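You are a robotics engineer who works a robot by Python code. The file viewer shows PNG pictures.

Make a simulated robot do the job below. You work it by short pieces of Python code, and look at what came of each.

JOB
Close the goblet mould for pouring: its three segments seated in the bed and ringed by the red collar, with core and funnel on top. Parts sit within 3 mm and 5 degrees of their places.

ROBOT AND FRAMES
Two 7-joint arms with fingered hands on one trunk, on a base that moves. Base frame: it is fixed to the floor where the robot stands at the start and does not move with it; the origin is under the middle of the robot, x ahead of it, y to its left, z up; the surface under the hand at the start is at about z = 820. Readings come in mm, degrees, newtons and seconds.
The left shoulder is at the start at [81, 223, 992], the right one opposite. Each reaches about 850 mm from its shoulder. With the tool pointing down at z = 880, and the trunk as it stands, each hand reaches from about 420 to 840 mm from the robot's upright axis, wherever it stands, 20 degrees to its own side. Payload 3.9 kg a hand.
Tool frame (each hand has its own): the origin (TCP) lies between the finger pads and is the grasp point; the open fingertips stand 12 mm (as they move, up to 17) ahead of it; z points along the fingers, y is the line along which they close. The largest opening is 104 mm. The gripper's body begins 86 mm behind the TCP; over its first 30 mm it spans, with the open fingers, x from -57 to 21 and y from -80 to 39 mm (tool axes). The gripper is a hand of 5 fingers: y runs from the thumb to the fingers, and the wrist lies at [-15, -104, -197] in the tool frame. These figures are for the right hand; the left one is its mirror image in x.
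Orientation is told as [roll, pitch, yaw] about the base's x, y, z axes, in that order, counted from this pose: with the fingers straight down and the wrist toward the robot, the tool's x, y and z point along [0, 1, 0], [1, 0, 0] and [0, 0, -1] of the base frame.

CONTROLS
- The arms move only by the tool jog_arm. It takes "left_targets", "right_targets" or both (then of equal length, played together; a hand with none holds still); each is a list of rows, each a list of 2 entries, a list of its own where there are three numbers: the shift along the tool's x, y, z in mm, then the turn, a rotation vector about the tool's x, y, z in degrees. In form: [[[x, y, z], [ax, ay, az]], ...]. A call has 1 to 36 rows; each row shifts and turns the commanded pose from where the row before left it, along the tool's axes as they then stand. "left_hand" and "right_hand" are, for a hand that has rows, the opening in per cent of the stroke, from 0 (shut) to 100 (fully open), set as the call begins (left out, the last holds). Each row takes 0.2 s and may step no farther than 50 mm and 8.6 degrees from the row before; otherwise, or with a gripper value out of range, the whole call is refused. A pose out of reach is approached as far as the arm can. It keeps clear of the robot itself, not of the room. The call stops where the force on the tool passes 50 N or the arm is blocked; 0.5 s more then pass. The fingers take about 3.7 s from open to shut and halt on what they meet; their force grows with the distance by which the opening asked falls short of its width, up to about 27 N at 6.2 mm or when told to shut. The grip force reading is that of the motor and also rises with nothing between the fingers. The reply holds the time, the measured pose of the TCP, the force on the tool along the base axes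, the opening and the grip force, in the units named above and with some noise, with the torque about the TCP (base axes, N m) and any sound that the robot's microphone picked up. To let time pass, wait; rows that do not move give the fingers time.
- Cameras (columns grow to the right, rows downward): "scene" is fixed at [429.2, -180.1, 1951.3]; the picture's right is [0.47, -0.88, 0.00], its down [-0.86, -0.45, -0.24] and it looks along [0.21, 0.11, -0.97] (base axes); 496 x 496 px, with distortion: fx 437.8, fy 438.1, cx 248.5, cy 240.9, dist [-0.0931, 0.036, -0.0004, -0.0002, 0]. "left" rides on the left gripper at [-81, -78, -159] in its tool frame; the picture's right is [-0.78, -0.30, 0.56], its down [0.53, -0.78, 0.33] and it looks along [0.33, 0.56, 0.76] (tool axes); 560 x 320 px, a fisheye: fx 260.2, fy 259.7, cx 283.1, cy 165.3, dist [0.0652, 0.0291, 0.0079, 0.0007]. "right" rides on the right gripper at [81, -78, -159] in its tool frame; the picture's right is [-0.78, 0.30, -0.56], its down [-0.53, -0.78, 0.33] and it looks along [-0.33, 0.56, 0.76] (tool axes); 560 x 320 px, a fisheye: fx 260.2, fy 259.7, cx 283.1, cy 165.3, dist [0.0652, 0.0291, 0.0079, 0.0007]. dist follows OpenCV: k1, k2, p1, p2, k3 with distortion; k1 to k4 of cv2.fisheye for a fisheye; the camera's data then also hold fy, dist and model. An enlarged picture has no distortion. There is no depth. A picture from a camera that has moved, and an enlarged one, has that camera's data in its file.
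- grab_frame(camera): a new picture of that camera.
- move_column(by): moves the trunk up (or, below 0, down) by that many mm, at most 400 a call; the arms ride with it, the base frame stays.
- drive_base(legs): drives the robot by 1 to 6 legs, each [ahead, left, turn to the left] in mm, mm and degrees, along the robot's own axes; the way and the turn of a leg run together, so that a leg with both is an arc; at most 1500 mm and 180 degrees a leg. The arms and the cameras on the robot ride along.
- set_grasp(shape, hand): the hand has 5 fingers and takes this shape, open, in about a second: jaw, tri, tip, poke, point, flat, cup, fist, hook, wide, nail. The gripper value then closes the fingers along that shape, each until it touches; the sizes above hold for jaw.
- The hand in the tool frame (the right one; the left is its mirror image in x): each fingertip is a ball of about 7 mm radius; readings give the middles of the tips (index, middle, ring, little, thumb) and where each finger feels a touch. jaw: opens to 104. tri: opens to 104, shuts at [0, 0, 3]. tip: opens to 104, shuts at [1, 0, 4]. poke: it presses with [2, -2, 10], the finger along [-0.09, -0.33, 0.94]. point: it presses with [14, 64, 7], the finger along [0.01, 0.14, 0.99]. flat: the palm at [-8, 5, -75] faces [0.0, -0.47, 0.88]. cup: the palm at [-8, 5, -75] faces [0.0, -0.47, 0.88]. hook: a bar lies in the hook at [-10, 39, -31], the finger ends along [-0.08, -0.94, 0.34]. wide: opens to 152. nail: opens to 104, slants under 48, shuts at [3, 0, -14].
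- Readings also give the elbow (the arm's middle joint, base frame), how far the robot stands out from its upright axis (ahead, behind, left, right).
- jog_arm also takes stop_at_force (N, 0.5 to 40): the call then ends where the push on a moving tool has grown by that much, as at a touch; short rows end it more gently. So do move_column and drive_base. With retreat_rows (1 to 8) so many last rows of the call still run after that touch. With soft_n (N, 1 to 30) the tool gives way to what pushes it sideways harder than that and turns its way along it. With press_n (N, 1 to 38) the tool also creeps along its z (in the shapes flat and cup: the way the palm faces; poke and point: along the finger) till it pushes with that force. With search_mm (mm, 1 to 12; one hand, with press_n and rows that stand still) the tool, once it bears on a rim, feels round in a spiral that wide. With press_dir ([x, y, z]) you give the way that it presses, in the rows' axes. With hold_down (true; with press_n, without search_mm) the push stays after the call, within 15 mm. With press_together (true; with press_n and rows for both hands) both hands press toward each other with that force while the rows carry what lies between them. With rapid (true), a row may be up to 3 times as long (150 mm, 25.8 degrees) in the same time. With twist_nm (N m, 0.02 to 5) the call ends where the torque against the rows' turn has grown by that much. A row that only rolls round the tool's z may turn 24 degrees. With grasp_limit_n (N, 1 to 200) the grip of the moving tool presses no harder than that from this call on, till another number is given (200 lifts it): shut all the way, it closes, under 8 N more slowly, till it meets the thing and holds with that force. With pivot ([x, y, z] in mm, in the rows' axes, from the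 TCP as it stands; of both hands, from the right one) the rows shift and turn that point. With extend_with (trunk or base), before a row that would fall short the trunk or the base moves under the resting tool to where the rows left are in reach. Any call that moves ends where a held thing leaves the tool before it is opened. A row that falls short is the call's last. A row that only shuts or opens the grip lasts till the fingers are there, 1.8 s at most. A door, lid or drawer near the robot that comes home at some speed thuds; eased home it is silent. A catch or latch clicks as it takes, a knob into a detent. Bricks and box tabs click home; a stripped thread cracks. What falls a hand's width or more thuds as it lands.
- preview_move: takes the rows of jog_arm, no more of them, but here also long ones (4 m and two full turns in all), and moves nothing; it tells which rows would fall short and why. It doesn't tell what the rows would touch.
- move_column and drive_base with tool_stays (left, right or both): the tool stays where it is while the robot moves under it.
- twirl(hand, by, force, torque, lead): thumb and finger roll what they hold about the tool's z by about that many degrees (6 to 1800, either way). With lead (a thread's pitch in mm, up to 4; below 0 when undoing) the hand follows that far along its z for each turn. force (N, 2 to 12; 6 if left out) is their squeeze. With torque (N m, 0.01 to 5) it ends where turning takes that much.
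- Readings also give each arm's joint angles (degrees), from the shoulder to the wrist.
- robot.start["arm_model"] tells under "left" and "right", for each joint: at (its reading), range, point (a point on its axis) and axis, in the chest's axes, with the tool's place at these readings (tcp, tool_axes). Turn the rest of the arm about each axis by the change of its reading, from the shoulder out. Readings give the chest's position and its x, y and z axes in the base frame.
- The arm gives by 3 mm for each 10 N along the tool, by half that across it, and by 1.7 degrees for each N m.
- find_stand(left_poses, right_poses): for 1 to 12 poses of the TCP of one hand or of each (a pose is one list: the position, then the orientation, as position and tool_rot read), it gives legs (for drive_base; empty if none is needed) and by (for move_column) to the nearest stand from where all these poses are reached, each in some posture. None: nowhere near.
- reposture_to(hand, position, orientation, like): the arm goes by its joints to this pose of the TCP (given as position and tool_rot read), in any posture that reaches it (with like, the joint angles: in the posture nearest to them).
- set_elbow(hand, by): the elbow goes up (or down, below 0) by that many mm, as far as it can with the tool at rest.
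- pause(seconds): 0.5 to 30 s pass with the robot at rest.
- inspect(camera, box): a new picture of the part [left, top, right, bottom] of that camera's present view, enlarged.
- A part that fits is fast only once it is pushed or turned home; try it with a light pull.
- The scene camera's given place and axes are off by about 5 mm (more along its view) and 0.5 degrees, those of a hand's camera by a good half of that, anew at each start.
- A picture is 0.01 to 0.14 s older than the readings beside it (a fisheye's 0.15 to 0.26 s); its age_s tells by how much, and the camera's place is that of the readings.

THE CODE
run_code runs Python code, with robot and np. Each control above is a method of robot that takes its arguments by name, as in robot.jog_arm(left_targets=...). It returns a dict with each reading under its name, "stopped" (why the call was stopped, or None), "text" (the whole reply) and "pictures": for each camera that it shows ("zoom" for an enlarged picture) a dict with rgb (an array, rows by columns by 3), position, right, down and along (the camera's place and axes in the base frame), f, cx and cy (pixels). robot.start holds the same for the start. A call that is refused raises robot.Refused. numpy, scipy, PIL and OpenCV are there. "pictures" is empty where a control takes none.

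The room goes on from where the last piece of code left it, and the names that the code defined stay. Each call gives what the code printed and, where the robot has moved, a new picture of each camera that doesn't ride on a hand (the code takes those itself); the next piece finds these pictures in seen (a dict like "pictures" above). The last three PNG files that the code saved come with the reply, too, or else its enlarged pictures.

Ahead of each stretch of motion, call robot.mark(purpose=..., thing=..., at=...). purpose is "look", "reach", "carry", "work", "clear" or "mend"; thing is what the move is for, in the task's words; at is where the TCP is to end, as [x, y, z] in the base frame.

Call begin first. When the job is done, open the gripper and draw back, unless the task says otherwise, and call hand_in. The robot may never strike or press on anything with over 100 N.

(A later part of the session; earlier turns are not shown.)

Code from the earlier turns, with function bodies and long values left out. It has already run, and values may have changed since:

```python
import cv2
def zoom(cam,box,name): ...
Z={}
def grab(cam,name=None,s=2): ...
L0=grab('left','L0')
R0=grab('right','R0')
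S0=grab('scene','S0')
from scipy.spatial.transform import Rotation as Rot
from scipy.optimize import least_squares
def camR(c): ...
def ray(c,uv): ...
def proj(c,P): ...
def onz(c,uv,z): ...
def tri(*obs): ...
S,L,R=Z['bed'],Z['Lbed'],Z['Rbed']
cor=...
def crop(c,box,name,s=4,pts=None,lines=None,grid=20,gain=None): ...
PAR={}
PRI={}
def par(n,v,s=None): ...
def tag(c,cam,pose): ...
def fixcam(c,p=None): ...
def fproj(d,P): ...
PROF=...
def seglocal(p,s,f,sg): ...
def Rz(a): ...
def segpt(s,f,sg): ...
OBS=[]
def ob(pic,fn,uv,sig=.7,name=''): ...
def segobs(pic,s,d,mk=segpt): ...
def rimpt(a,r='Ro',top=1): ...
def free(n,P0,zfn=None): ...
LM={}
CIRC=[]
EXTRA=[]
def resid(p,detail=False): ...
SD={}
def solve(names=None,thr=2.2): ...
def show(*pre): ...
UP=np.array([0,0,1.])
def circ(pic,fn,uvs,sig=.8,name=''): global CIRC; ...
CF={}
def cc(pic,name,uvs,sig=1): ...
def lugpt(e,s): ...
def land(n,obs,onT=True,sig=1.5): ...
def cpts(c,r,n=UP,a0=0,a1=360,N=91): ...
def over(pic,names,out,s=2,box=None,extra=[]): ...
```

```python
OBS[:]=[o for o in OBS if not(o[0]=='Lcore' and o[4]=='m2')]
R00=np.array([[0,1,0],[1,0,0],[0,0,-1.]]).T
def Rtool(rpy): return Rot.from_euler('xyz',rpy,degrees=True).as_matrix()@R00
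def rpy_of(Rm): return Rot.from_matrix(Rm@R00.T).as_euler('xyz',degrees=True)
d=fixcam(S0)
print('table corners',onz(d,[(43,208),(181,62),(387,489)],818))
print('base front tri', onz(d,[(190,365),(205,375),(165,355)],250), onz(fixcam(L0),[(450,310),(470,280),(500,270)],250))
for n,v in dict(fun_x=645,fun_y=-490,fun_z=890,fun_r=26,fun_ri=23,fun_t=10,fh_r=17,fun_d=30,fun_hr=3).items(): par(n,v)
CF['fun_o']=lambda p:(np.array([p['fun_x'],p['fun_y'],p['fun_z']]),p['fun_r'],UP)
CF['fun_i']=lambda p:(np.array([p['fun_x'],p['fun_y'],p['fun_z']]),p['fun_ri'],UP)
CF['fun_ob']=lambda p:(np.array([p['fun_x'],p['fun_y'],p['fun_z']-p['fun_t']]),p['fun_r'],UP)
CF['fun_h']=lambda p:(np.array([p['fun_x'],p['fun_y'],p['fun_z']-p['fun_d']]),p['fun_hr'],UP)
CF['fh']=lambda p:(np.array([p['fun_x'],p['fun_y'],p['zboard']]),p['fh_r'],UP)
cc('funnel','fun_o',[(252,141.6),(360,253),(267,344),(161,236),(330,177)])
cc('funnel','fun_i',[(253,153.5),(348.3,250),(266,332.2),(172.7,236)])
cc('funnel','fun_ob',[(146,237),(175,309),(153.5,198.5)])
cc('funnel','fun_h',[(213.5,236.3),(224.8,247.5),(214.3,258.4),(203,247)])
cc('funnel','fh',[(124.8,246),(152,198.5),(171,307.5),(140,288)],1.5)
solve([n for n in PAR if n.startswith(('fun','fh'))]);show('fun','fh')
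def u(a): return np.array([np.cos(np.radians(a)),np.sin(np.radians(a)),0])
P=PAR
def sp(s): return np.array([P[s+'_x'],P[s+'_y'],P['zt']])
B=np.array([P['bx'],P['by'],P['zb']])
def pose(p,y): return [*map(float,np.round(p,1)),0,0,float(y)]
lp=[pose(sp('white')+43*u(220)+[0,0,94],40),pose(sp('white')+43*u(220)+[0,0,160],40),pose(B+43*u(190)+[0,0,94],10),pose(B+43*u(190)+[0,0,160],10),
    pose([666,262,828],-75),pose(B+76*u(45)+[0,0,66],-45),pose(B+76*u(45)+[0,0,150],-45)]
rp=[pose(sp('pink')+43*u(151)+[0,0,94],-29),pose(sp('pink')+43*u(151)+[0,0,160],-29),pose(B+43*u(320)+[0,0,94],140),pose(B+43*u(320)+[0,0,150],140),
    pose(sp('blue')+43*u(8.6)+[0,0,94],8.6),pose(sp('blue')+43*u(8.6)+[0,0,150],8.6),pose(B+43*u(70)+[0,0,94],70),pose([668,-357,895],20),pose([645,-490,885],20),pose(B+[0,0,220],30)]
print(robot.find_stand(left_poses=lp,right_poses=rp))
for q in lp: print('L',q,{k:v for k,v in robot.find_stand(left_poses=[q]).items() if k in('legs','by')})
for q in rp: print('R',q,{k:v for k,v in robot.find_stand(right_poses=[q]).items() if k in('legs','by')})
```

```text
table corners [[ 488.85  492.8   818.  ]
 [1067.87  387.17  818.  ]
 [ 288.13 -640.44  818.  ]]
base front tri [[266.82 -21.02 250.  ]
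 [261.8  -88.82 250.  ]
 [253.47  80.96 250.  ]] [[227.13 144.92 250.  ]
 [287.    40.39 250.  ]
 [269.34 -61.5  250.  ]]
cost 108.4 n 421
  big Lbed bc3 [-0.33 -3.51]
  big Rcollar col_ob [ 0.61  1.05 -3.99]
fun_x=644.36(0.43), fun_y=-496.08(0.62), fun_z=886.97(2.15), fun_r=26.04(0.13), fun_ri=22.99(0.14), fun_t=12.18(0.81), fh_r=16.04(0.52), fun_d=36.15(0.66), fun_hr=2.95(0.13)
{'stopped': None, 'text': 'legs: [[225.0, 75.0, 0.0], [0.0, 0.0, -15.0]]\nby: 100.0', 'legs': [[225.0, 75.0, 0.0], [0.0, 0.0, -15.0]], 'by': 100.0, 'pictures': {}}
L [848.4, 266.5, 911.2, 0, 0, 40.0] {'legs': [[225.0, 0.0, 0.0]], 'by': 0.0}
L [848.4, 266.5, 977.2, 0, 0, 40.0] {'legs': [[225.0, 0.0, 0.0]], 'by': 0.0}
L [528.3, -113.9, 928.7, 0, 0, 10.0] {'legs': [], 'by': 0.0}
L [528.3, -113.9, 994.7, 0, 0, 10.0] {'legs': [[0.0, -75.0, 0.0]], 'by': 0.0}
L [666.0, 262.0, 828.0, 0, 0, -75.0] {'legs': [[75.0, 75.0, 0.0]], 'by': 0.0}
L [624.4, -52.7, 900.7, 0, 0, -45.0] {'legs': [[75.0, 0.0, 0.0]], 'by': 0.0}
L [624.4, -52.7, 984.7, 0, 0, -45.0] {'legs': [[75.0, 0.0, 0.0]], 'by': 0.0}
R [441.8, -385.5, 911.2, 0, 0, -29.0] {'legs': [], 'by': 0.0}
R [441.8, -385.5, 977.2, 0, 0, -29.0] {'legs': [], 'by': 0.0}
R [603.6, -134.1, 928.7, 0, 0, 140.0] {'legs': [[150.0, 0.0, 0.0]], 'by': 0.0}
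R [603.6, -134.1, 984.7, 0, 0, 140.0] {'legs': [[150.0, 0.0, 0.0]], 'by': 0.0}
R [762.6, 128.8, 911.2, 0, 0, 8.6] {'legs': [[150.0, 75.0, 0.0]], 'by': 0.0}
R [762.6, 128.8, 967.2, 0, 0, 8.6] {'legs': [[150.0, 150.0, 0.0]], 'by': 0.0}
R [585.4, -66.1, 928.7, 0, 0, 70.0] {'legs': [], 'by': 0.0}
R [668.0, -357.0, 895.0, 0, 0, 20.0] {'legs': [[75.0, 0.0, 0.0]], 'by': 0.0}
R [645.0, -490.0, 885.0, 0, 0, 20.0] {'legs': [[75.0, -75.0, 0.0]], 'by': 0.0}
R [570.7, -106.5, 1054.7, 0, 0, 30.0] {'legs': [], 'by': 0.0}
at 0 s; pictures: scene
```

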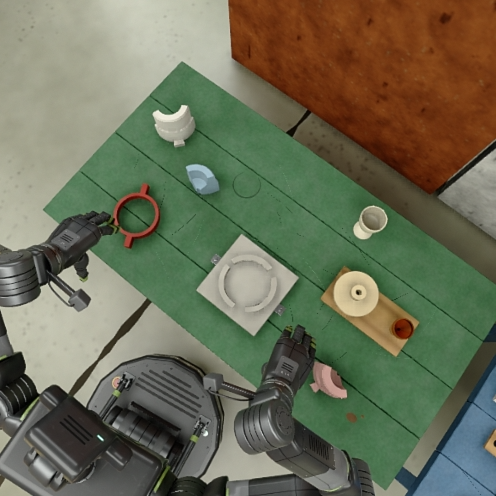

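```python
AM=robot.start['arm_model']
def rod(a,t):
    K=np.array([[0,-a[2],a[1]],[a[2],0,-a[0]],[-a[1],a[0],0]]); return np.eye(3)+np.sin(t)*K+(1-np.cos(t))*K@K
AMn={h:{k:np.array(v,float) for k,v in AM[h].items()} for h in AM}
def fk(h,q):
    m=AMn[h]; Rm=np.eye(3); t=np.zeros(3); pts=[];axs=[]
    for i in range(7):
        a=m['axis'][i]/np.linalg.norm(m['axis'][i]); p=m['point'][i]
        pts.append(Rm@p+t); axs.append(Rm@a)
        Ri=rod(a,np.radians(q[i]-m['at'][i])); t=t+Rm@(p-Ri@p); Rm=Rm@Ri
    return Rm@m['tcp']+t, Rm@m['tool_axes'].T, np.array(pts), np.array(axs)
def ik(h,p,Rm,q0,it=60,center=True):
    m=AMn[h]; lo,hi=m['range'].T; q=np.array(q0,float)
    for k in range(it):
        t,Rc,pts,axs=fk(h,q)
        e=np.r_[(p-t)/200,Rot.from_matrix(Rm@Rc.T).as_rotvec()]
        J=np.r_[np.cross(axs,t-pts).T/200,axs.T]
        Ji=J.T@np.linalg.inv(J@J.T+1e-3*np.eye(6))
        g=np.exp(-(q-lo)/10)-np.exp(-(hi-q)/10)
        dq=np.degrees(Ji@e)+((np.eye(7)-Ji@J)@g*8 if center and k<it-8 else 0)
        dq*=min(1,15/np.abs(dq).max()); q=np.clip(q+dq,lo,hi)
    t,Rc,pts,axs=fk(h,q)
    err=np.linalg.norm(p-t)+200*np.linalg.norm(Rot.from_matrix(Rm@Rc.T).as_rotvec())
    return q,err,min((q-lo).min(),(hi-q).min()),pts
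C0=np.array(robot.start['chest position']); CA0=np.array(robot.start['chest axes']).T
def chest(x,y,hd,by): return Rz(hd)@C0+[x,y,by],Rz(hd)@CA0
def evalseq(h,seq,ch,q0=None,verbose=True):
    q=np.array(q0 if q0 is not None else AMn[h]['at']); res=[]
    for s in seq:
        p=ch[1].T@(np.array(s[:3])-ch[0]); Rm=ch[1].T@Rtool(s[3:])
        q,err,mg,pts=ik(h,p,Rm,q)
        if verbose: print(h,np.round(s).astype(int),'q',np.round(q).astype(int),'err',round(err,1),'mg',round(mg),'elbow',np.round(ch[1]@pts[3]+ch[0]))
        res.append(mg-err)
    return res
rp2=rp[:2]+[pose([520,-260,990],30),pose([560,-200,990],90)]+rp[2:]
for st in [(225,75,-15,100),(180,30,-10,100),(170,0,0,100)]:
    print(st); ch=chest(*st); evalseq('left',lp,ch); evalseq('right',rp2,ch)
Z['body']=tag(zoom('scene',[0,300,260,496],'c1'),'scene','S')
```

```text
(225, 75, -15, 100)
left [848 266 911   0   0  40] q [114  58 -99 108  59 -97 104] err 0.0 mg 18 elbow [ 614.  477. 1119.]
left [848 266 977   0   0  40] q [ 131   55 -110  106   69  -97  101] err 0.0 mg 18 elbow [ 605.  472. 1176.]
left [ 528 -114  929    0    0   10] q [ 137  -15 -100  110   93  -94  146] err 0.0 mg 8 elbow [ 591.  100. 1254.]
left [ 528 -114  995    0    0   10] q [146 -12 -96 108 102 -94 139] err 0.0 mg 11 elbow [ 568.  125. 1301.]
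left [666 262 828   0   0 -75] q [ 118   93 -117  128  101  -47  -33] err 0.0 mg 16 elbow [ 451.  585. 1082.]
left [624 -53 901   0   0 -45] q [ 116   24 -100  129   58  -71   82] err 0.0 mg 15 elbow [ 682.  305. 1151.]
left [624 -53 985   0   0 -45] q [126  26 -92 126  74 -74  76] err 0.0 mg 18 elbow [ 667.  315. 1201.]
right [ 442 -386  911    0    0  -29] q [  88  117  -73  144 -114   61 -124] err 48.4 mg 0 elbow [  49. -421. 1133.]
right [ 442 -386  977    0    0  -29] q [  92  115  -57  144  -97   73 -130] err 14.5 mg 0 elbow [  54. -425. 1128.]
right [ 520 -260  990    0    0   30] q [  89   86  -51  137  -78   70 -172] err 0.1 mg 0 elbow [ 198. -487. 1093.]
right [ 560 -200  990    0    0   90] q [  68   27  -12  112  -75  115 -172] err 187.0 mg 0 elbow [ 449. -364.  931.]
right [ 604 -134  929    0    0  140] q [  80    5  -36   70  -74  115 -172] err 442.1 mg 0 elbow [ 535. -254.  967.]
right [ 604 -134  985    0    0  140] q [  87    0  -31   61  -68  115 -172] err 462.3 mg 0 elbow [ 556. -234. 1011.]
right [763 129 911   0   0   9] q [ 101   -7  -84   85 -128   82 -112] err 0.0 mg 16 elbow [ 572. -189. 1075.]
right [763 129 967   0   0   9] q [ 113   -7  -86   84 -116   80 -111] err 0.0 mg 16 elbow [ 569. -189. 1141.]
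right [585 -66 929   0   0  70] q [  89   42  -65  126  -89   72 -172] err 46.7 mg 0 elbow [ 433. -424. 1030.]
right [ 668 -357  895    0    0   20] q [  90   71  -72  106  -93   58 -172] err 37.5 mg 0 elbow [ 284. -487. 1066.]
right [ 645 -490  885    0    0   20] q [  68   71  -43   84  -85   68 -172] err 156.2 mg 0 elbow [ 266. -484. 1033.]
right [ 571 -106 1055    0    0   30] q [ 109   45  -57  133  -88   88 -136] err 0.0 mg 11 elbow [ 421. -437. 1122.]
(180, 30, -10, 100)
left [848 266 911   0   0  40] q [107  51 -91  94  55 -92  91] err 0.0 mg 23 elbow [ 557.  437. 1101.]
left [848 266 977   0   0  40] q [121  50 -99  92  64 -93  89] err 0.0 mg 22 elbow [ 553.  433. 1152.]
left [ 528 -114  929    0    0   10] q [ 135   -8 -102  114   87  -92  140] err 0.0 mg 15 elbow [ 562.  122. 1250.]
left [ 528 -114  995    0    0   10] q [144  -5 -97 112  97 -92 132] err 0.0 mg 18 elbow [ 537.  143. 1296.]
left [666 262 828   0   0 -75] q [ 117   82 -116  112  114  -48  -48] err 0.0 mg 31 elbow [ 416.  542. 1096.]
left [624 -53 901   0   0 -45] q [ 118   29 -103  124   61  -62   70] err 0.0 mg 20 elbow [ 607.  326. 1155.]
left [624 -53 985   0   0 -45] q [126  30 -94 121  77 -66  63] err 0.0 mg 23 elbow [ 594.  333. 1196.]
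right [ 442 -386  911    0    0  -29] q [  86  112  -69  144 -118   69 -111] err 92.8 mg 0 elbow [  73. -494. 1131.]
right [ 442 -386  977    0    0  -29] q [  89  109  -52  144 -100   80 -117] err 50.9 mg 0 elbow [  83. -500. 1127.]
right [ 520 -260  990    0    0   30] q [  89   79  -49  138  -85   74 -160] err 0.0 mg 6 elbow [ 241. -532. 1083.]
right [ 560 -200  990    0    0   90] q [  69   26  -15  111  -81  115 -172] err 162.0 mg 0 elbow [ 445. -387.  935.]
right [ 604 -134  929    0    0  140] q [  81    6  -39   69  -78  115 -172] err 413.0 mg 0 elbow [ 520. -278.  977.]
right [ 604 -134  985    0    0  140] q [  89    2  -34   60  -73  115 -172] err 434.2 mg 0 elbow [ 537. -257. 1019.]
right [763 129 911   0   0   9] q [ 102  -10  -84   72 -127   79 -115] err 0.0 mg 13 elbow [ 549. -182. 1082.]
right [763 129 967   0   0   9] q [ 113  -11  -87   70 -116   78 -115] err 0.0 mg 12 elbow [ 545. -180. 1139.]
right [585 -66 929   0   0  70] q [  98   40  -75  121  -89   65 -172] err 31.1 mg 0 elbow [ 446. -442. 1065.]
right [ 668 -357  895    0    0   20] q [ 100   70  -84  107  -96   55 -172] err 0.5 mg 0 elbow [ 296. -524. 1082.]
right [ 645 -490  885    0    0   20] q [  79   76  -60   90  -83   60 -172] err 122.7 mg 0 elbow [ 254. -529. 1059.]
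right [ 571 -106 1055    0    0   30] q [ 114   42  -65  128  -92   86 -131] err 0.0 mg 16 elbow [ 433. -449. 1142.]
(170, 0, 0, 100)
left [848 266 911   0   0  40] q [105  37 -88  80  53 -88  83] err 0.0 mg 27 elbow [ 525.  403. 1095.]
left [848 266 977   0   0  40] q [116  36 -93  78  62 -90  81] err 0.0 mg 25 elbow [ 523.  399. 1144.]
left [ 528 -114  929    0    0   10] q [132 -11 -99 113  83 -92 133] err 0.0 mg 12 elbow [ 534.  142. 1236.]
left [ 528 -114  995    0    0   10] q [142  -8 -95 110  92 -90 126] err 0.0 mg 15 elbow [ 506.  158. 1287.]
left [666 262 828   0   0 -75] q [ 113   66 -113  101  122  -49  -56] err 0.0 mg 34 elbow [ 401.  514. 1105.]
left [624 -53 901   0   0 -45] q [ 122   21 -107  117   66  -52   63] err 0.0 mg 27 elbow [ 551.  324. 1179.]
left [624 -53 985   0   0 -45] q [128  23 -98 114  81 -58  54] err 0.0 mg 30 elbow [ 536.  332. 1212.]
right [ 442 -386  911    0    0  -29] q [  97  130  -79  144 -117   70 -114] err 166.1 mg 0 elbow [  58. -487. 1118.]
right [ 442 -386  977    0    0  -29] q [ 101  124  -58  144  -95   83 -117] err 105.4 mg 0 elbow [  84. -505. 1112.]
right [ 520 -260  990    0    0   30] q [ 101   92  -60  144  -83   72 -155] err 1.8 mg 0 elbow [ 255. -551. 1100.]
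right [ 560 -200  990    0    0   90] q [  63   33   -6  119  -79  115 -172] err 133.7 mg 0 elbow [ 473. -398.  924.]
right [ 604 -134  929    0    0  140] q [  75   14  -31   82  -77  115 -172] err 373.2 mg 0 elbow [ 540. -292.  950.]
right [ 604 -134  985    0    0  140] q [  83   10  -26   75  -71  115 -172] err 381.3 mg 0 elbow [ 559. -271.  987.]
right [763 129 911   0   0   9] q [ 100   -2  -81   76 -131   84 -112] err 0.0 mg 21 elbow [ 577. -190. 1070.]
right [763 129 967   0   0   9] q [ 111   -2  -85   74 -119   82 -111] err 0.0 mg 21 elbow [ 575. -190. 1131.]
right [585 -66 929   0   0  70] q [ 105   49  -83  127  -91   59 -171] err 0.0 mg 1 elbow [ 480. -459. 1093.]
right [ 668 -357  895    0    0   20] q [ 101   84  -86  115  -98   54 -166] err 0.0 mg 6 elbow [ 306. -547. 1089.]
right [ 645 -490  885    0    0   20] q [ 108   93  -94   99  -80   53 -172] err 107.5 mg 0 elbow [ 252. -552. 1089.]
right [ 571 -106 1055    0    0   30] q [ 127   51  -77  133  -89   81 -124] err 0.0 mg 11 elbow [ 455. -465. 1181.]
at 0 s; pictures: c1.png
```

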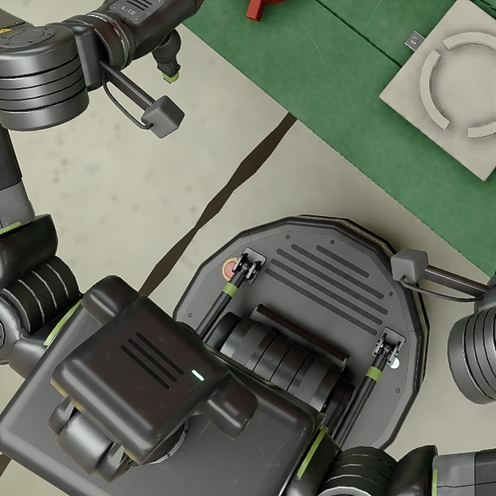

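```python
qf=np.array([119.4,53.4,-49.9,115.4,87.2,-110,56.8])
print('start stand'); 
for by in (0,100):
    ch=chest(0,0,0,by)
    evalseq('right',[pose(sp('pink')+43*u(151+dl)+[0,0,94],-29+dl) for dl in (0,-20,-35)],ch,qf)
    evalseq('right',[pose(sp('pink')+43*u(151+dl)+[0,0,94],-29+dl) for dl in (0,-20,-35)],ch)
for st in [(0,0,0,0),(0,0,0,100),(160,30,0,100),(160,30,0,0),(160,0,-10,100)]:
    print(st); ch=chest(*st)
    evalseq('right',[pose([520,-260,990],30),pose([560,-200,990],90)]+[pose(B+43*u(320+dl)+[0,0,94],140+dl) for dl in (-35,-20,0)],ch,qf)
def cur(h,r=None):
    r=r or LAST; return np.array(r[h+'_position']),Rtool(r[h+'_tool_rot'])
LAST=robot.start
def rel(p0,R0_,p1,R1): return [list(map(float,R0_.T@(p1-p0))),list(map(float,np.degrees(Rot.from_matrix(R0_.T@R1).as_rotvec())))]
p0,Rr=cur('right')
print(robot.preview_move(right_targets=[rel(p0,Rr,np.array([442,-386,980.]),Rtool([0,0,-29]))])['text'])
```

```text
start stand
right [ 442 -386  911    0    0  -29] q [105  83 -65 128  70 -99  68] err 0.0 mg 16 elbow [ 141. -546. 1000.]
right [ 451 -374  911    0    0  -49] q [ 134   73  -98  126   71 -107   93] err 0.0 mg 8 elbow [ 181. -532. 1043.]
right [ 460 -368  911    0    0  -64] q [ 150   64 -120  121   78 -106  111] err 0.0 mg 9 elbow [ 202. -509. 1098.]
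right [ 442 -386  911    0    0  -29] q [ 105   83  -64  128 -110   99 -112] err 0.0 mg 16 elbow [ 141. -546.  999.]
right [ 451 -374  911    0    0  -49] q [ 134   73  -98  126 -109  107  -87] err 0.0 mg 8 elbow [ 181. -532. 1043.]
right [ 460 -368  911    0    0  -64] q [ 150   64 -120  121 -102  106  -69] err 0.0 mg 9 elbow [ 202. -509. 1098.]
right [ 442 -386  911    0    0  -29] q [ 85  87 -66 133  57 -84  75] err 0.0 mg 11 elbow [ 118. -550. 1086.]
right [ 451 -374  911    0    0  -49] q [  98   76  -79  130   55 -102   98] err 0.0 mg 13 elbow [ 178. -537. 1083.]
right [ 460 -368  911    0    0  -64] q [ 123   68 -108  125   63 -104  117] err 0.0 mg 11 elbow [ 217. -520. 1129.]
right [ 442 -386  911    0    0  -29] q [  85   87  -66  133 -123   84 -105] err 0.0 mg 11 elbow [ 118. -549. 1086.]
right [ 451 -374  911    0    0  -49] q [  98   76  -79  130 -125  102  -82] err 0.0 mg 13 elbow [ 178. -537. 1083.]
right [ 460 -368  911    0    0  -64] q [ 123   68 -108  125 -117  104  -63] err 0.0 mg 11 elbow [ 217. -520. 1130.]
(0, 0, 0, 0)
right [ 520 -260  990    0    0   30] q [110  60 -59 104  92 -88  15] err 0.0 mg 27 elbow [ 257. -499. 1017.]
right [ 560 -200  990    0    0   90] q [116  41 -72  71 121 -95 -50] err 0.0 mg 20 elbow [ 334. -425. 1049.]
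right [ 582 -148  929    0    0  105] q [114  32 -81  63 126 -93 -67] err 0.0 mg 22 elbow [ 365. -380. 1041.]
right [ 592 -144  929    0    0  120] q [ 119   23  -92   48  135 -102  -87] err 0.0 mg 13 elbow [ 381. -335. 1065.]
right [ 604 -134  929    0    0  140] q [ 120    6 -110   19  145 -115 -116] err 29.1 mg 0 elbow [ 399. -237. 1072.]
(0, 0, 0, 100)
right [ 520 -260  990    0    0   30] q [ 92  65 -57 113  84 -77  16] err 0.0 mg 31 elbow [ 232. -514. 1070.]
right [ 560 -200  990    0    0   90] q [100  45 -65  80 113 -89 -52] err 0.0 mg 26 elbow [ 327. -441. 1080.]
right [ 582 -148  929    0    0  105] q [ 99  34 -74  68 116 -88 -69] err 0.0 mg 27 elbow [ 363. -391. 1072.]
right [ 592 -144  929    0    0  120] q [106  27 -85  55 125 -95 -88] err 0.0 mg 20 elbow [ 383. -352. 1099.]
right [ 604 -134  929    0    0  140] q [ 111   13 -102   34  136 -107 -115] err 0.0 mg 8 elbow [ 403. -278. 1124.]
(160, 30, 0, 100)
right [ 520 -260  990    0    0   30] q [ 87  98 -49 140 100 -67  16] err 0.0 mg 4 elbow [ 217. -520. 1112.]
right [ 560 -200  990    0    0   90] q [ 90  69 -54 117 120 -84 -39] err 0.0 mg 27 elbow [ 370. -494. 1070.]
right [ 582 -148  929    0    0  105] q [ 88  58 -63 112 116 -83 -51] err 0.0 mg 32 elbow [ 426. -461. 1046.]
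right [ 592 -144  929    0    0  120] q [ 94  52 -70 104 121 -89 -66] err 0.0 mg 26 elbow [ 454. -441. 1059.]
right [ 604 -134  929    0    0  140] q [105  45 -84  96 128 -94 -86] err 0.0 mg 21 elbow [ 488. -410. 1094.]
(160, 30, 0, 0)
right [ 520 -260  990    0    0   30] q [105  84 -43 129 109 -91  21] err 0.0 mg 15 elbow [ 290. -518. 1005.]
right [ 560 -200  990    0    0   90] q [108  64 -56 108 128 -94 -32] err 0.0 mg 21 elbow [ 401. -479. 1012.]
right [ 582 -148  929    0    0  105] q [105  56 -66 107 126 -89 -46] err 0.0 mg 26 elbow [ 442. -453. 1001.]
right [ 592 -144  929    0    0  120] q [111  50 -74  99 132 -94 -62] err 0.0 mg 21 elbow [ 462. -434. 1022.]
right [ 604 -134  929    0    0  140] q [ 120   43  -89   91  140 -100  -83] err 0.0 mg 15 elbow [ 486. -401. 1060.]
(160, 0, -10, 100)
right [ 520 -260  990    0    0   30] q [ 92  70 -52 137  90 -78  27] err 0.0 mg 7 elbow [ 273. -554. 1074.]
right [ 560 -200  990    0    0   90] q [ 95  49 -59 111 115 -84 -36] err 0.0 mg 31 elbow [ 385. -505. 1063.]
right [ 582 -148  929    0    0  105] q [ 93  38 -69 103 113 -82 -50] err 0.0 mg 33 elbow [ 431. -465. 1046.]
right [ 592 -144  929    0    0  120] q [ 99  33 -76  94 120 -87 -67] err 0.0 mg 28 elbow [ 453. -443. 1068.]
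right [ 604 -134  929    0    0  140] q [107  25 -88  84 129 -93 -88] err 0.0 mg 22 elbow [ 481. -405. 1106.]
every row is in reach
right fingertips at the last pose, as now bent (base frame): [[494.0, -409.0, 979.0], [487.0, -424.0, 978.0], [479.0, -439.0, 982.0], [470.0, -451.0, 1001.0], [389.0, -357.0, 980.0]]
at 0 s; pictures: scene
```

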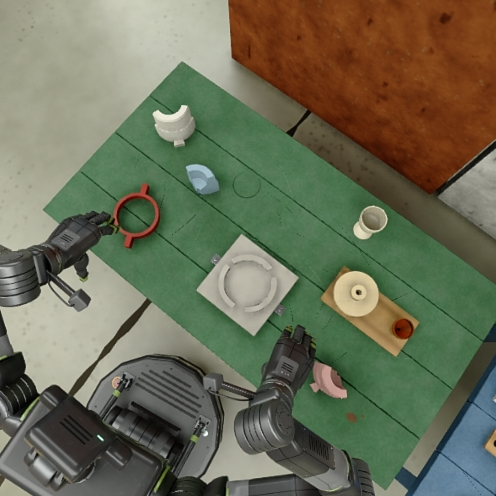

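```python
rp=[pose(sp('pink')+43*u(151)+[0,0,94],-29),pose(sp('pink')+43*u(151)+[0,0,160],-29),pose([520,-300,990],30),pose([570,-220,990],90),pose(B+43*u(320)+[0,0,94],140),pose(B+43*u(320)+[0,0,150],140),pose(B+43*u(70)+[0,0,94],70),
    pose(sp('blue')+43*u(8.6)+[0,0,94],8.6),pose(sp('blue')+43*u(8.6)+[0,0,150],8.6),pose([668,-357,895],20),pose([645,-496,880],20),pose(B+[0,0,220],50)]
out=[]
import itertools,time
t0=time.time()
for st in itertools.product((110,140,170),(30,70,110),(-25,-15),(100,)):
    ch=chest(*st); a=evalseq('left',lp,ch,verbose=False); b=evalseq('right',rp,ch,qf,verbose=False)
    out.append((min(a+b),st,np.round(a).astype(int),np.round(b).astype(int)))
for o in sorted(out,key=lambda o:-o[0]): print(round(o[0]),*o[1:])
print(time.time()-t0)
```

```text
11 (140, 110, -15, 100) [22 22 12 13 31 34 36] [11 13 30 22 15 12 36 13 15 47 47 34]
9 (110, 110, -15, 100) [24 23 14 15 32 39 42] [15 17 35 22 12  9 36 10 11 51 45 41]
7 (170, 110, -15, 100) [20 21  9 11 26 29 32] [ 7  9 25 23 16 14 30 16 18 45 47 28]
5 (140, 70, -15, 100) [23 22 17 19 31 28 30] [ 5  7 25 25 16 14 36  7  8 50 53 33]
3 (170, 110, -25, 100) [17 16 18 20 21 20 23] [12 15 32 23 14 11 37  3  4 56 51 37]
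3 (110, 70, -15, 100) [25 23 20 21 32 33 36] [ 9 12 30 24 14 11 36  3  3 54 54 40]
1 (170, 70, -15, 100) [21 20 14 17 28 23 25] [ 1  3 20 25 18 16 29 10 11 47 52 27]
-5 (140, 30, -15, 100) [24 22 23 24 31 23 25] [-5  2 20 28 17 15 37  1  0 50 57 33]
-16 (140, 110, -25, 100) [19 18 21 22 27 25 27] [ 16  19  37  22  11   7  36 -12 -16  59  40  43]
-47 (170, 70, -25, 100) [18 15 23 22 23 14 17] [  6   9  27  26  16  13  38 -44 -47  56  56  35]
-50 (170, 30, -15, 100) [22 20 20 23 30 17 20] [-50 -17  15  28  19  18  30   4   4  43  54  27]
-80 (110, 30, -15, 100) [26 23 24 25 32 28 31] [  4   7  26  28  15  12  37 -69 -80  56  59  39]
-107 (110, 110, -25, 100) [21 19 23 23 30 30 32] [  21   23   40   22    6    1   34  -98 -107   58   22   45]
-114 (140, 70, -25, 100) [21 17 23 23 29 19 22] [  11   13   32   25   13    9   38 -108 -114   59   54   42]
-141 (170, 30, -25, 100) [21 15 19 22 27  9 12] [   1    4   22   30   17   14   39 -138 -141   53   59   35]
-201 (140, 30, -25, 100) [23 17 21 23 29 14 17] [   6    9   28   29   14   11   37 -196 -201   57   58   42]
-226 (110, 70, -25, 100) [23 19 23 23 30 24 27] [  16   18   38   25    8    3   36 -185 -226   57   42   46]
-296 (110, 30, -25, 100) [25 20 23 23 29 19 22] [  11   14   34   28    9    5   34 -290 -296   56   55   43]
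5.062365531921387
at 0 s; pictures: none, as the robot has not moved
```

```python
robot.mark(purpose='reach',thing='pink mould segment',at=[442,-386,912])
r=robot.move_column(by=100); print(r['stopped'],r['chest position'],r['chest axes'],r['stands out'])
r=robot.drive_base(legs=[[128,124,-15]]); LAST=r; print(r['text'])
L1=tag(grab('left','L1'),'left','L1'); R1=tag(grab('right','R1'),'right','R1')
```

```text
None [2.8, -0.3, 1106.3] [[0.9945, 0.0, -0.105], [0.0, 1.0, 0.0003], [0.105, -0.0003, 0.9945]] [529.0, 406.0, 486.0, 547.0]
clock: 4.1
left_position: [621.7, 152.6, 1204.5]
left_tool_rot: [0.0, -0.1, -14.9]
left_ft_force: [0.3, -0.5, -0.2]
left_wrist_torque: [0.03, -0.03, -0.04]
left_grip_width: 103.9
left_grasp_force: 0.0
left_shape: jaw
left_fingertips: [[-5.7, 57.7, 2.9], [11.0, 59.3, 4.4], [27.7, 59.7, 0.2], [42.1, 56.6, -19.5], [0.1, -58.7, 2.0]]
left_joint angles: [115.5, 37.0, -55.9, 101.6, 79.9, -115.1, 58.1]
left_elbow: [530.7, 427.0, 1203.3]
right_position: [505.9, -239.4, 1162.4]
right_tool_rot: [-0.1, 0.0, -14.8]
right_ft_force: [0.5, -0.5, 0.2]
right_wrist_torque: [-0.01, -0.02, -0.01]
right_grip_width: 103.6
right_grasp_force: 0.0
right_shape: jaw
right_fingertips: [[5.3, 58.4, 3.6], [-11.4, 58.7, 4.7], [-27.8, 58.8, 0.9], [-42.7, 56.9, -19.8], [0.7, -58.9, 1.8]]
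right_joint angles: [107.4, 51.0, -51.2, 110.3, -99.4, 112.3, -128.1]
right_elbow: [265.5, -410.5, 1156.7]
trunk travel left (down, up): [-222.0, 169.0]
robot x, y, heading: [144.9, 109.3, -14.6]
stands out: [528.0, 406.0, 485.0, 548.0]
chest position: [143.1, 106.6, 1106.1]
chest axes: [[0.9613, -0.2549, -0.1043], [0.2564, 0.9666, 0.0006], [0.1007, -0.0273, 0.9945]]
at 4 s; pictures: scene, L1.png, R1.png
```

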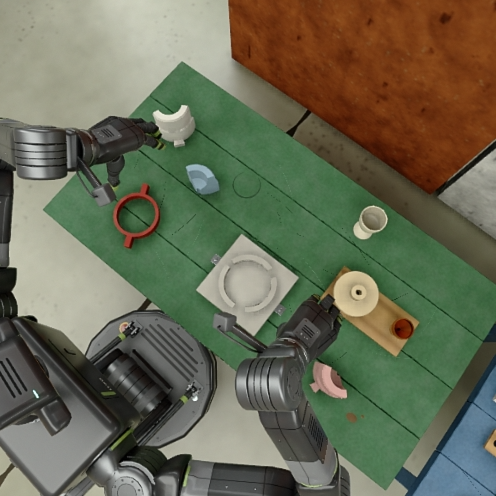

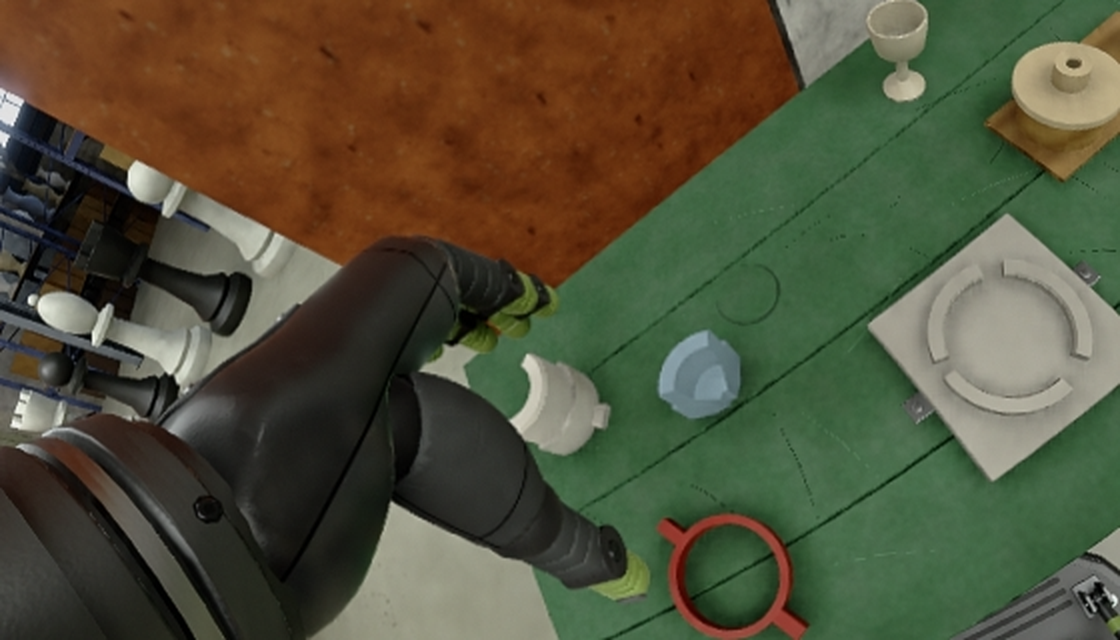

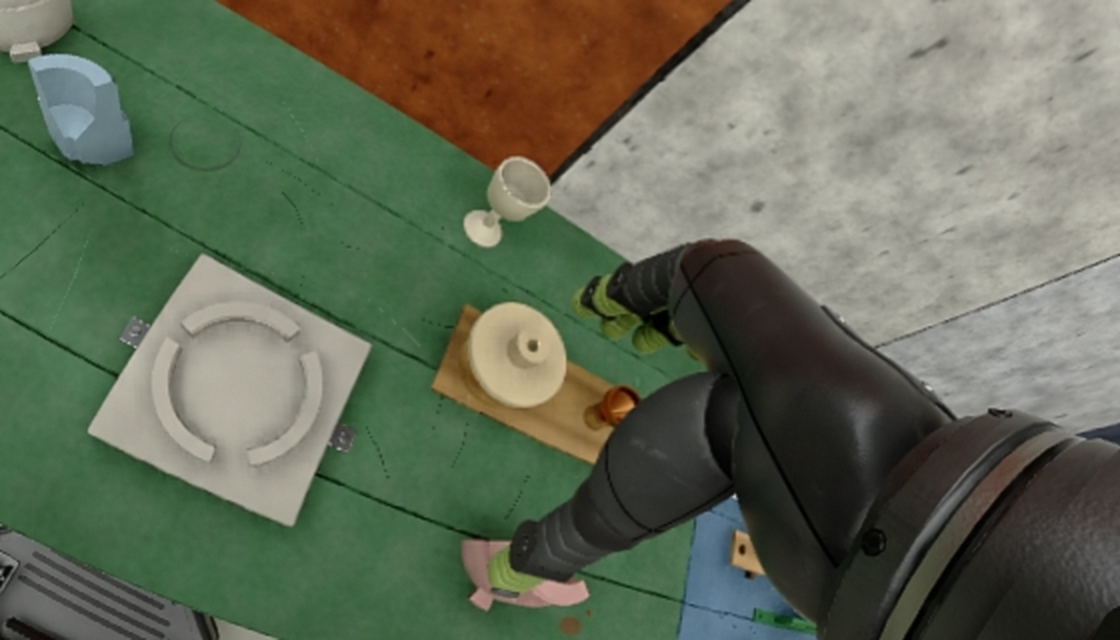

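```python
def chest_now(r=None):
    r=r or LAST; return np.array(r['chest position']),np.array(r['chest axes']).T
evalseq('left',lp,chest_now(),LAST['left_joint angles']); evalseq('right',rp,chest_now(),qf)
def arc(r,z,a0,a1,n):
    a=np.radians(a0+(a1-a0)*(np.arange(n)+.5)/n)
    return np.c_[r*np.cos(a),r*np.sin(a),np.full(n,z)],np.c_[-np.sin(a),np.cos(a),np.zeros(n)]
def line(A,B_,n):
    A=np.array(A,float);B_=np.array(B_,float); t=((np.arange(n)+1)/(n+1))[:,None]
    return A+(B_-A)*t,np.tile((B_-A)/np.linalg.norm(B_-A),(n,1))
def pol(r,a,z): return np.array([r*np.cos(np.radians(a)),r*np.sin(np.radians(a)),z])
def cat(E): return np.concatenate([e[0] for e in E]),np.concatenate([e[1] for e in E])
def seg_model(s):
    def f(p):
        h=p[s+'_h'];th=p[s+'_th']
        E=[arc(p['r_in'],p['H'],-h,h,12),arc(p['r_top'],p['H'],-h,h,14),arc(p['r_up'],p['Hc'],-h,h,14),arc(p['r_low'],p['Hs'],-h,h,14),arc(p['r_k'],p['Hk'],-h,h,8),arc(p['r_s'],p['Hs1'],-h,h,3)]
        for g in (1,-1):
            q=lambda k:pol(p[PROF[k][0]],g*h,p[PROF[k][1]])
            E+=[line(q('it'),q('top'),4),line(q('ch'),q('si'),8),line(q('si'),q('so'),1),line(q('so'),pol(p['r_low'],g*h,3),8),line(q('k'),q('s1'),5),line(q('s1'),q('s0'),5),line(pol(30,g*h,0),pol(55,g*h,0),4)]
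            E+=[line(pol(p['r_low'],g*th,p['Ht']),pol(p['r_tab'],g*th,p['Ht']),3),line(pol(p['r_tab'],g*th,p['Ht']),pol(p['r_tab'],g*th,3),1)]
        E+=[line(pol(p['r_tab'],-th,p['Ht']),pol(p['r_tab'],th,p['Ht']),4),line(pol(p['r_tab'],-th,0),pol(p['r_tab'],th,0),3)]
        return cat(E)
    def inside(p,X,e=.25):
        r=np.hypot(X[...,0],X[...,1]);a=np.abs(np.degrees(np.arctan2(X[...,1],X[...,0])));z=X[...,2]
        ro=np.interp(z,[0,p['Hs']-e,p['Hs']-e+.01,p['Hc'],p['H']],[p['r_low'],p['r_low'],p['r_up'],p['r_up'],p['r_top']])
        ri=np.interp(z,[0,4,p['Hs0'],p['Hs1'],p['Hk'],p['H']-12,p['H']],[27,27,p['r_s'],p['r_s'],p['r_k'],p['r_in'],p['r_in']])
        return ((z>e)&(z<p['H']-e)&(r<ro-e)&(r>ri+e)&(np.radians(p[s+'_h']-a)*r>e))|((z>e)&(z<p['Ht']-e)&(r>50)&(X[...,0]<p['r_tab']*np.cos(np.radians(p[s+'_th']))-e)&(a<p[s+'_th']-.3))
    return f,inside
def bed_model():
    AR=[('aNb','aWb',0),('aWc','aMc',0),('aMa','aNa',360)]
    def f(p):
        E=[]
        for a,b,o in AR:
            a=p[a];b=p[b]+o
            E+=[arc(p['Ro'],p['hr'],a,b,12),arc(p['Ro'],0,a,b,10),arc(p['Ri'],0,a,b,10),arc(p['Ri'],p['hr']-p['rch'],a,b,10)]
            for g in(a,b): E+=[line(pol(p['Ri']+2.5,g,p['hr']),pol(p['Ro'],g,p['hr']),4),line(pol(p['Ri'],g,0),pol(p['Ro'],g,0),3),line(pol(p['Ro'],g,0),pol(p['Ro'],g,p['hr']),1)]
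        return cat(E)
    def inside(p,X,e=.25):
        r=np.hypot(X[...,0],X[...,1]);an=np.degrees(np.arctan2(X[...,1],X[...,0]));z=X[...,2]
        m=np.zeros(r.shape,bool)
        for a,b,o in AR: m|=((an-p[a]-.2)%360<p[b]+o-p[a]-.4)
        return m&(z<p['hr']-e)&(r<p['Ro']-e)&(r>p['Ri']+e+np.maximum(0,z-(p['hr']-p['rch'])))
    return f,inside
par('rch',3,1)
MOD={s:seg_model(s) for s in('white','blue','pink')}; MOD['bed']=bed_model()
OBJ={'bed':('bed',lambda p:(np.eye(3),np.array([p['bx'],p['by'],p['zb']])))}
for s in('white','blue','pink'): OBJ[s]=(s,(lambda s:lambda p:(Rz(p[s+'_ph']),np.array([p[s+'_x'],p[s+'_y'],p['zt']])))(s))
def wpts(o,p):
    m,ps=OBJ[o]; X,T=MOD[m][0](p); Rm,t=ps(p); return X@Rm.T+t,T@Rm.T
def visible(X,cpos,occ):
    D=cpos-X; D/=np.linalg.norm(D,axis=1)[:,None]
    Y=X[:,None,:]+D[:,None,:]*np.arange(.5,170,.7)[None,:,None]; v=np.ones(len(X),bool)
    for o in occ:
        m,ps=OBJ[o]; Rm,t=ps(PAR); v&=~MOD[m][1](PAR,(Y-t)@Rm).any(1)
    return v
def handmask(rgb):
    f=cv2.GaussianBlur(rgb,(0,0),1.2).astype(float); R_,G,B_=f[...,0],f[...,1],f[...,2]
    dark=(f.max(2)<95)&(f.max(2)-f.min(2)<14)
    lime=(G>B_*1.55)&(R_>G*.70)&(R_<G*1.0)&(G>55)
    m=cv2.morphologyEx((dark|lime).astype(np.uint8),cv2.MORPH_OPEN,np.ones((9,9),np.uint8))
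    return cv2.dilate(m,np.ones((13,13),np.uint8))>0
EDG={}
def measure(pic,o,w=6,occ=None,sig=1.0,shift=(0,0),thr=1.6):
    d=fixcam(Z[pic]); X,T=wpts(o,PAR); v=visible(X,d['position'],occ or [o])
    U=fproj(d,X); Tn=fproj(d,X+T*.1)-U; ln=np.linalg.norm(Tn,axis=1); N=np.c_[-Tn[:,1],Tn[:,0]]/ln[:,None]; U=U+shift
    H_,W_=d['rgb'].shape[:2]; c=Z[pic]
    if 'hm' not in c: c['hm']=handmask(c['rgb']); c['sm']=cv2.GaussianBlur(c['rgb'].astype(np.float32),(0,0),.8)
    v&=(U[:,0]>w+2)&(U[:,0]<W_-w-3)&(U[:,1]>w+2)&(U[:,1]<H_-w-3)&(((X-d['position'])@d['along'])>10)
    idx=[];uv=[];s=np.arange(-w-1,w+1.01,.25)
    for i in np.where(v)[0]:
        if c['hm'][int(U[i,1]),int(U[i,0])]: continue
        tt=np.array([N[i,1],-N[i,0]])
        G=U[i]+s[:,None,None]*N[i]+np.arange(-2,3)[None,:,None]*tt
        pr=cv2.remap(c['sm'],G[...,0].astype(np.float32),G[...,1].astype(np.float32),cv2.INTER_CUBIC).mean(1)
        g=np.linalg.norm(pr[4:]-pr[:-4],axis=1); ss=s[2:-2]
        pk=[k for k in range(1,len(g)-1) if g[k]>=g[k-1] and g[k]>g[k+1] and g[k]>thr*1.7]
        if not pk: continue
        k=max(pk,key=lambda k:np.sqrt(g[k])*np.exp(-.5*(ss[k]/(w*.6))**2))
        off=ss[k]+.25*.5*(g[k-1]-g[k+1])/(g[k-1]-2*g[k]+g[k+1])
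        idx.append(i);uv.append(U[i]+off*N[i])
    if idx: EDG[(pic,o)]=(np.array(idx),np.array(uv),N[idx],sig)
    else: EDG.pop((pic,o),None)
def coarse(pic,o,occ=None,W=25):
    d=fixcam(Z[pic]); X,T=wpts(o,PAR); v=visible(X,d['position'],occ or [o])
    U=fproj(d,X); Tn=fproj(d,X+T*.1)-U; N=np.c_[-Tn[:,1],Tn[:,0]]/np.linalg.norm(Tn,axis=1)[:,None]; U=U[v];N=N[v]
    sm=cv2.GaussianBlur(d['rgb'].astype(np.float32),(0,0),1.5); gy,gx=np.gradient(sm,axis=(0,1)); hm=handmask(d['rgb']); gx[hm]=0;gy[hm]=0
    sh=np.array(list(itertools.product(range(-W,W+1),repeat=2))); G=(U[None]+sh[:,None]).astype(np.float32)
    a=cv2.remap(gx,G[...,0],G[...,1],cv2.INTER_LINEAR)*N[None,:,0,None]+cv2.remap(gy,G[...,0],G[...,1],cv2.INTER_LINEAR)*N[None,:,1,None]
    return sh[np.argmax(np.sqrt(np.linalg.norm(a,axis=2)).sum(1))]
def edge_res(p,keys=None,detail=False):
    cams={};ws={};out={}
    for k in (keys or EDG):
        if k not in EDG: continue
        pic,o=k; idx,uv,N,sig=EDG[k]
        if pic not in cams: cams[pic]=fixcam(Z[pic],p)
        if o not in ws: ws[o]=wpts(o,p)[0]
        out[k]=((fproj(cams[pic],ws[o][idx])-uv)*N).sum(1)/sig
    if detail: return out
    e=np.concatenate(list(out.values())) if out else np.zeros(1)
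    return np.sign(e)*np.sqrt(np.log1p((e/1.)**2))*1.
EXTRA[:]=[edge_res]
def view(pic,objs,out,s=2,box=None,occ=None):
    d=fixcam(Z[pic]); h,w=d['rgb'].shape[:2]; pts=[]
    for o in objs:
        X,T=wpts(o,PAR); v=visible(X,d['position'],occ or objs); pts+=list(fproj(d,X[v]))
    crop(d,box or (0,0,w,h),out,s,pts=[q for q in pts if abs(q).max()<3000],grid=0)
def look(cam,posename,o,name=None,pad=8,X=None):
    full=FULL[(cam,posename)]; X=wpts(o,PAR)[0] if X is None else X; U=fproj(fixcam(full),X); H_,W_=full['rgb'].shape[:2]
    lo=np.maximum(U.min(0)-pad,0);hi=np.minimum(U.max(0)+pad,[W_,H_])
    z=robot.inspect(camera=cam,box=[int(lo[0]),int(lo[1]),int(hi[0]),int(hi[1])])['pictures']['zoom']
    name=name or f'{posename}_{o}'; Z[name]=tag(z,cam,posename); return name
FULL={('left','L1'):L1,('right','R1'):R1,('scene','S'):S0}
pairs=[('bed','bed'),('Lbed','bed'),('Rbed','bed'),('white','white'),('blue','blue'),('pink','pink'),('Lseg','white'),('Lseg','blue'),('Rpink','pink')]
for cam,ps,os_ in (('left','L1',['bed','white','blue']),('right','R1',['bed','blue','pink'])):
    for o in os_: pairs.append((look(cam,ps,o),o))
allc=lambda ns:np.concatenate([cpts(*CF[n](PAR)) for n in ns])
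look('left','L1','core',X=allc(['core_top','knob_top','holder'])); look('right','R1','core',X=allc(['core_top','knob_top','holder']))
look('right','R1','fun',X=allc(['fun_o','fh'])); look('left','L1','col',X=allc(['col_o','col_ob']),pad=18)
for pic,o in pairs:
    sh=coarse(pic,o); measure(pic,o,3,shift=sh); print(pic,o,sh,len(EDG[(pic,o)][0]))
t0=time.time(); solve(); print(time.time()-t0)
for pic,o in pairs: measure(pic,o,2.5)
solve()
print({k:round(float(np.median(np.abs(v))),2) for k,v in edge_res(PAR,detail=True).items()})
show()
view('L1_blue',['blue'],'c1');view('R1_bed',['bed'],'c2');over('R1_fun',['fun_o','fun_ob','fh'],'c3')
```

```text
left [848 266 911   0   0  40] q [ 93  38 -85  73  50 -92  87] err 0.0 mg 23 elbow [ 545.  425. 1093.]
left [848 266 977   0   0  40] q [105  38 -93  71  59 -93  86] err 0.0 mg 22 elbow [ 543.  422. 1146.]
left [ 528 -114  929    0    0   10] q [ 116  -10 -104   91   79  -93  125] err 0.0 mg 13 elbow [ 508.  162. 1208.]
left [ 528 -114  995    0    0   10] q [ 127  -10 -103   89   90  -92  120] err 0.0 mg 13 elbow [ 484.  171. 1265.]
left [666 262 828   0   0 -75] q [ 105   69 -115  102  114  -42  -41] err 0.0 mg 32 elbow [ 444.  567. 1116.]
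left [624 -53 901   0   0 -45] q [ 110   20 -108  102   67  -54   63] err 0.0 mg 39 elbow [ 557.  326. 1172.]
left [624 -53 985   0   0 -45] q [ 116   21 -101  100   78  -60   56] err 0.0 mg 44 elbow [ 547.  333. 1208.]
right [ 442 -386  911    0    0  -29] q [ 77  91 -70 127  61 -68  56] err 0.0 mg 17 elbow [  54. -439. 1104.]
right [ 442 -386  977    0    0  -29] q [ 83  89 -62 125  70 -79  51] err 0.0 mg 19 elbow [  63. -441. 1106.]
right [ 520 -300  990    0    0   30] q [ 86  71 -62 107  99 -72 -10] err 0.0 mg 37 elbow [ 161. -444. 1091.]
right [ 570 -220  990    0    0   90] q [ 95  45 -73  78 121 -93 -67] err 0.0 mg 22 elbow [ 301. -393. 1105.]
right [ 604 -134  929    0    0  140] q [ 104   18 -104   56  136 -103 -116] err 0.0 mg 12 elbow [ 405. -280. 1144.]
right [ 604 -134  985    0    0  140] q [ 112   17 -108   53  143 -107 -116] err 0.0 mg 8 elbow [ 401. -271. 1183.]
right [585 -66 929   0   0  70] q [ 115   36 -112   98  126  -46  -38] err 0.0 mg 35 elbow [ 333. -356. 1185.]
right [763 129 911   0   0   9] q [ 107  -13 -111   53   85  -52   51] err 0.0 mg 10 elbow [ 445. -108. 1159.]
right [763 129 967   0   0   9] q [108 -12 -99  52  81 -61  46] err 0.0 mg 11 elbow [ 444. -113. 1167.]
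right [ 668 -357  895    0    0   20] q [ 98  51 -96  71 105 -51 -20] err 0.0 mg 51 elbow [ 272. -410. 1110.]
right [ 645 -496  880    0    0   20] q [ 92  49 -87  39 117 -63 -52] err 0.0 mg 37 elbow [ 285. -403. 1088.]
right [ 571 -106 1055    0    0   50] q [113  45 -86 102 109 -66  -6] err 0.0 mg 42 elbow [ 293. -388. 1177.]
bed bed [ 0 -1] 139
Lbed bed [0 1] 131
Rbed bed [0 1] 135
white white [0 0] 111
blue blue [0 0] 121
pink pink [0 0] 107
Lseg white [0 0] 104
Lseg blue [0 0] 107
Rpink pink [1 0] 43
L1_bed bed [ 4 -3] 135
L1_white white [ 1 -4] 100
L1_blue blue [ 3 -6] 111
R1_bed bed [-3  3] 137
R1_blue blue [-9 -1] 107
R1_pink pink [3 6] 59
cost 337.2 n 1957
  big Rcollar col_ob [ 0.28  0.42 -4.  ]
14.472556352615356
cost 284.7 n 1960
  big Rcollar col_ob [ 0.27  0.43 -4.  ]
{('bed', 'bed'): 0.11, ('Lbed', 'bed'): 0.09, ('Rbed', 'bed'): 0.13, ('white', 'white'): 0.12, ('blue', 'blue'): 0.11, ('pink', 'pink'): 0.08, ('Lseg', 'white'): 0.08, ('Lseg', 'blue'): 0.07, ('Rpink', 'pink'): 0.19, ('L1_bed', 'bed'): 0.12, ('L1_white', 'white'): 0.11, ('L1_blue', 'blue'): 0.16, ('R1_bed', 'bed'): 0.11, ('R1_blue', 'blue'): 0.09, ('R1_pink', 'pink'): 0.14}
scene_t0=-0.28(1.56), scene_r0=-0.05(0.04), scene_t1=-0.40(1.49), scene_r1=-0.09(0.05), scene_t2=-3.13(2.97), scene_r2=-0.26(0.15), left_t0=-1.48(1.71), left_r0=0.08(0.10), left_t1=3.68(1.90), left_r1=0.15(0.07), left_t2=-0.45(2.40), left_r2=-0.19(0.12), right_t0=-6.07(1.99), right_r0=0.05(0.10), right_t1=-1.47(1.34), right_r1=0.06(0.08), right_t2=-7.40(2.16), right_r2=0.37(0.12), L0_t0=-0.00(0.27), L0_r0=0.08(0.06), L0_t1=-0.14(0.29), L0_r1=-0.01(0.05), L0_t2=-0.40(0.32), L0_r2=-0.07(0.06), R0_t0=0.04(0.27), R0_r0=0.05(0.06), R0_t1=0.20(0.30), R0_r1=-0.01(0.05), R0_t2=-1.15(0.61), R0_r2=-0.00(0.05), zt=817.10(3.10), r_in=33.57(0.12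), r_top=49.19(0.17), r_up=52.21(0.18), r_low=58.23(0.20), H=110.63(0.40), Hc=104.57(0.38), Hs=55.50(0.26), Hb=1.53(0.52), r_tab=73.39(0.26), Ht=12.38(0.22), r_k=28.03(0.13), Hk=70.57(0.32), r_s=7.00(0.07), Hs1=50.50(0.30), Hs0=16.29(0.41), white_x=879.94(2.43), white_y=299.46(2.68), white_ph=-139.69(0.16), white_h=69.50(0.12), white_th=12.07(0.06), white_to=0.03(0.12), blue_x=718.15(1.89), blue_y=127.24(2.11), blue_ph=8.59(0.16), blue_h=49.59(0.06), blue_th=10.00(10.00), blue_to=0.00(10.00), pink_x=476.71(1.33), pink_y=-402.80(1.42), pink_ph=150.84(0.16), pink_h=59.60(0.09), pink_th=9.03(0.08), pink_to=0.05(0.17), bx=568.42(1.44), by=-102.06(1.57), zb=833.40(3.08), hr=11.99(0.17), Ro=74.20(0.24), Ri=58.92(0.20), aNa=63.07(0.17), aNb=76.66(0.17), aWb=177.14(0.16), aWc=202.76(0.16), aMc=310.18(0.17), aMa=329.72(0.17), bc0_x=676.74(1.79), bc0_y=-25.97(1.87), bc1_x=644.08(1.58), bc1_y=-211.70(1.62), bc2_x=458.64(1.44), bc2_y=-177.63(1.53), bc3_x=491.64(1.63), bc3_y=6.57(1.78), zboard=823.65(3.29), bd0_x=731.12(1.83), bd0_y=-305.07(1.78), bd1_x=622.43(1.60), bd1_y=-284.71(1.65), col_x=590.18(1.99), col_y=248.01(2.32), col_h=23.80(0.37), col_ro=61.15(0.23), col_ri=52.73(0.21), col_rb=53.48(0.35), col_ph=14.79(0.20), lug_r=89.55(0.36), lug_w=7.25(0.21), core_x=666.09(1.45), core_y=-353.71(1.56), core_z=883.08(3.07), core_r=56.01(0.30), core_t=10.04(0.87), knob_r=17.85(0.26), knob_h=25.59(1.53), hole_r=6.57(0.30), hold_r=45.08(0.81), m1_x=676.25(2.12), m1_y=216.05(2.37), m2_x=698.09(1.92), m2_y=-286.82(1.88), fun_x=642.07(1.55), fun_y=-492.85(1.77), fun_z=885.77(3.82), fun_r=26.11(0.16), fun_ri=23.06(0.16), fun_t=12.22(0.81), fh_r=16.09(0.52), fun_d=36.25(0.68), fun_hr=2.96(0.14), L1_t0=-0.02(0.28), L1_r0=-0.07(0.06), L1_t1=0.20(0.30), L1_r1=0.02(0.05), L1_t2=0.40(0.32), L1_r2=0.05(0.06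), R1_t0=-0.10(0.28), R1_r0=-0.05(0.06), R1_t1=-0.23(0.30), R1_r1=0.02(0.05), R1_t2=0.89(0.59), R1_r2=0.03(0.05), rch=3.11(0.19)
at 4 s; pictures: c1.png, c2.png, c3.png
```

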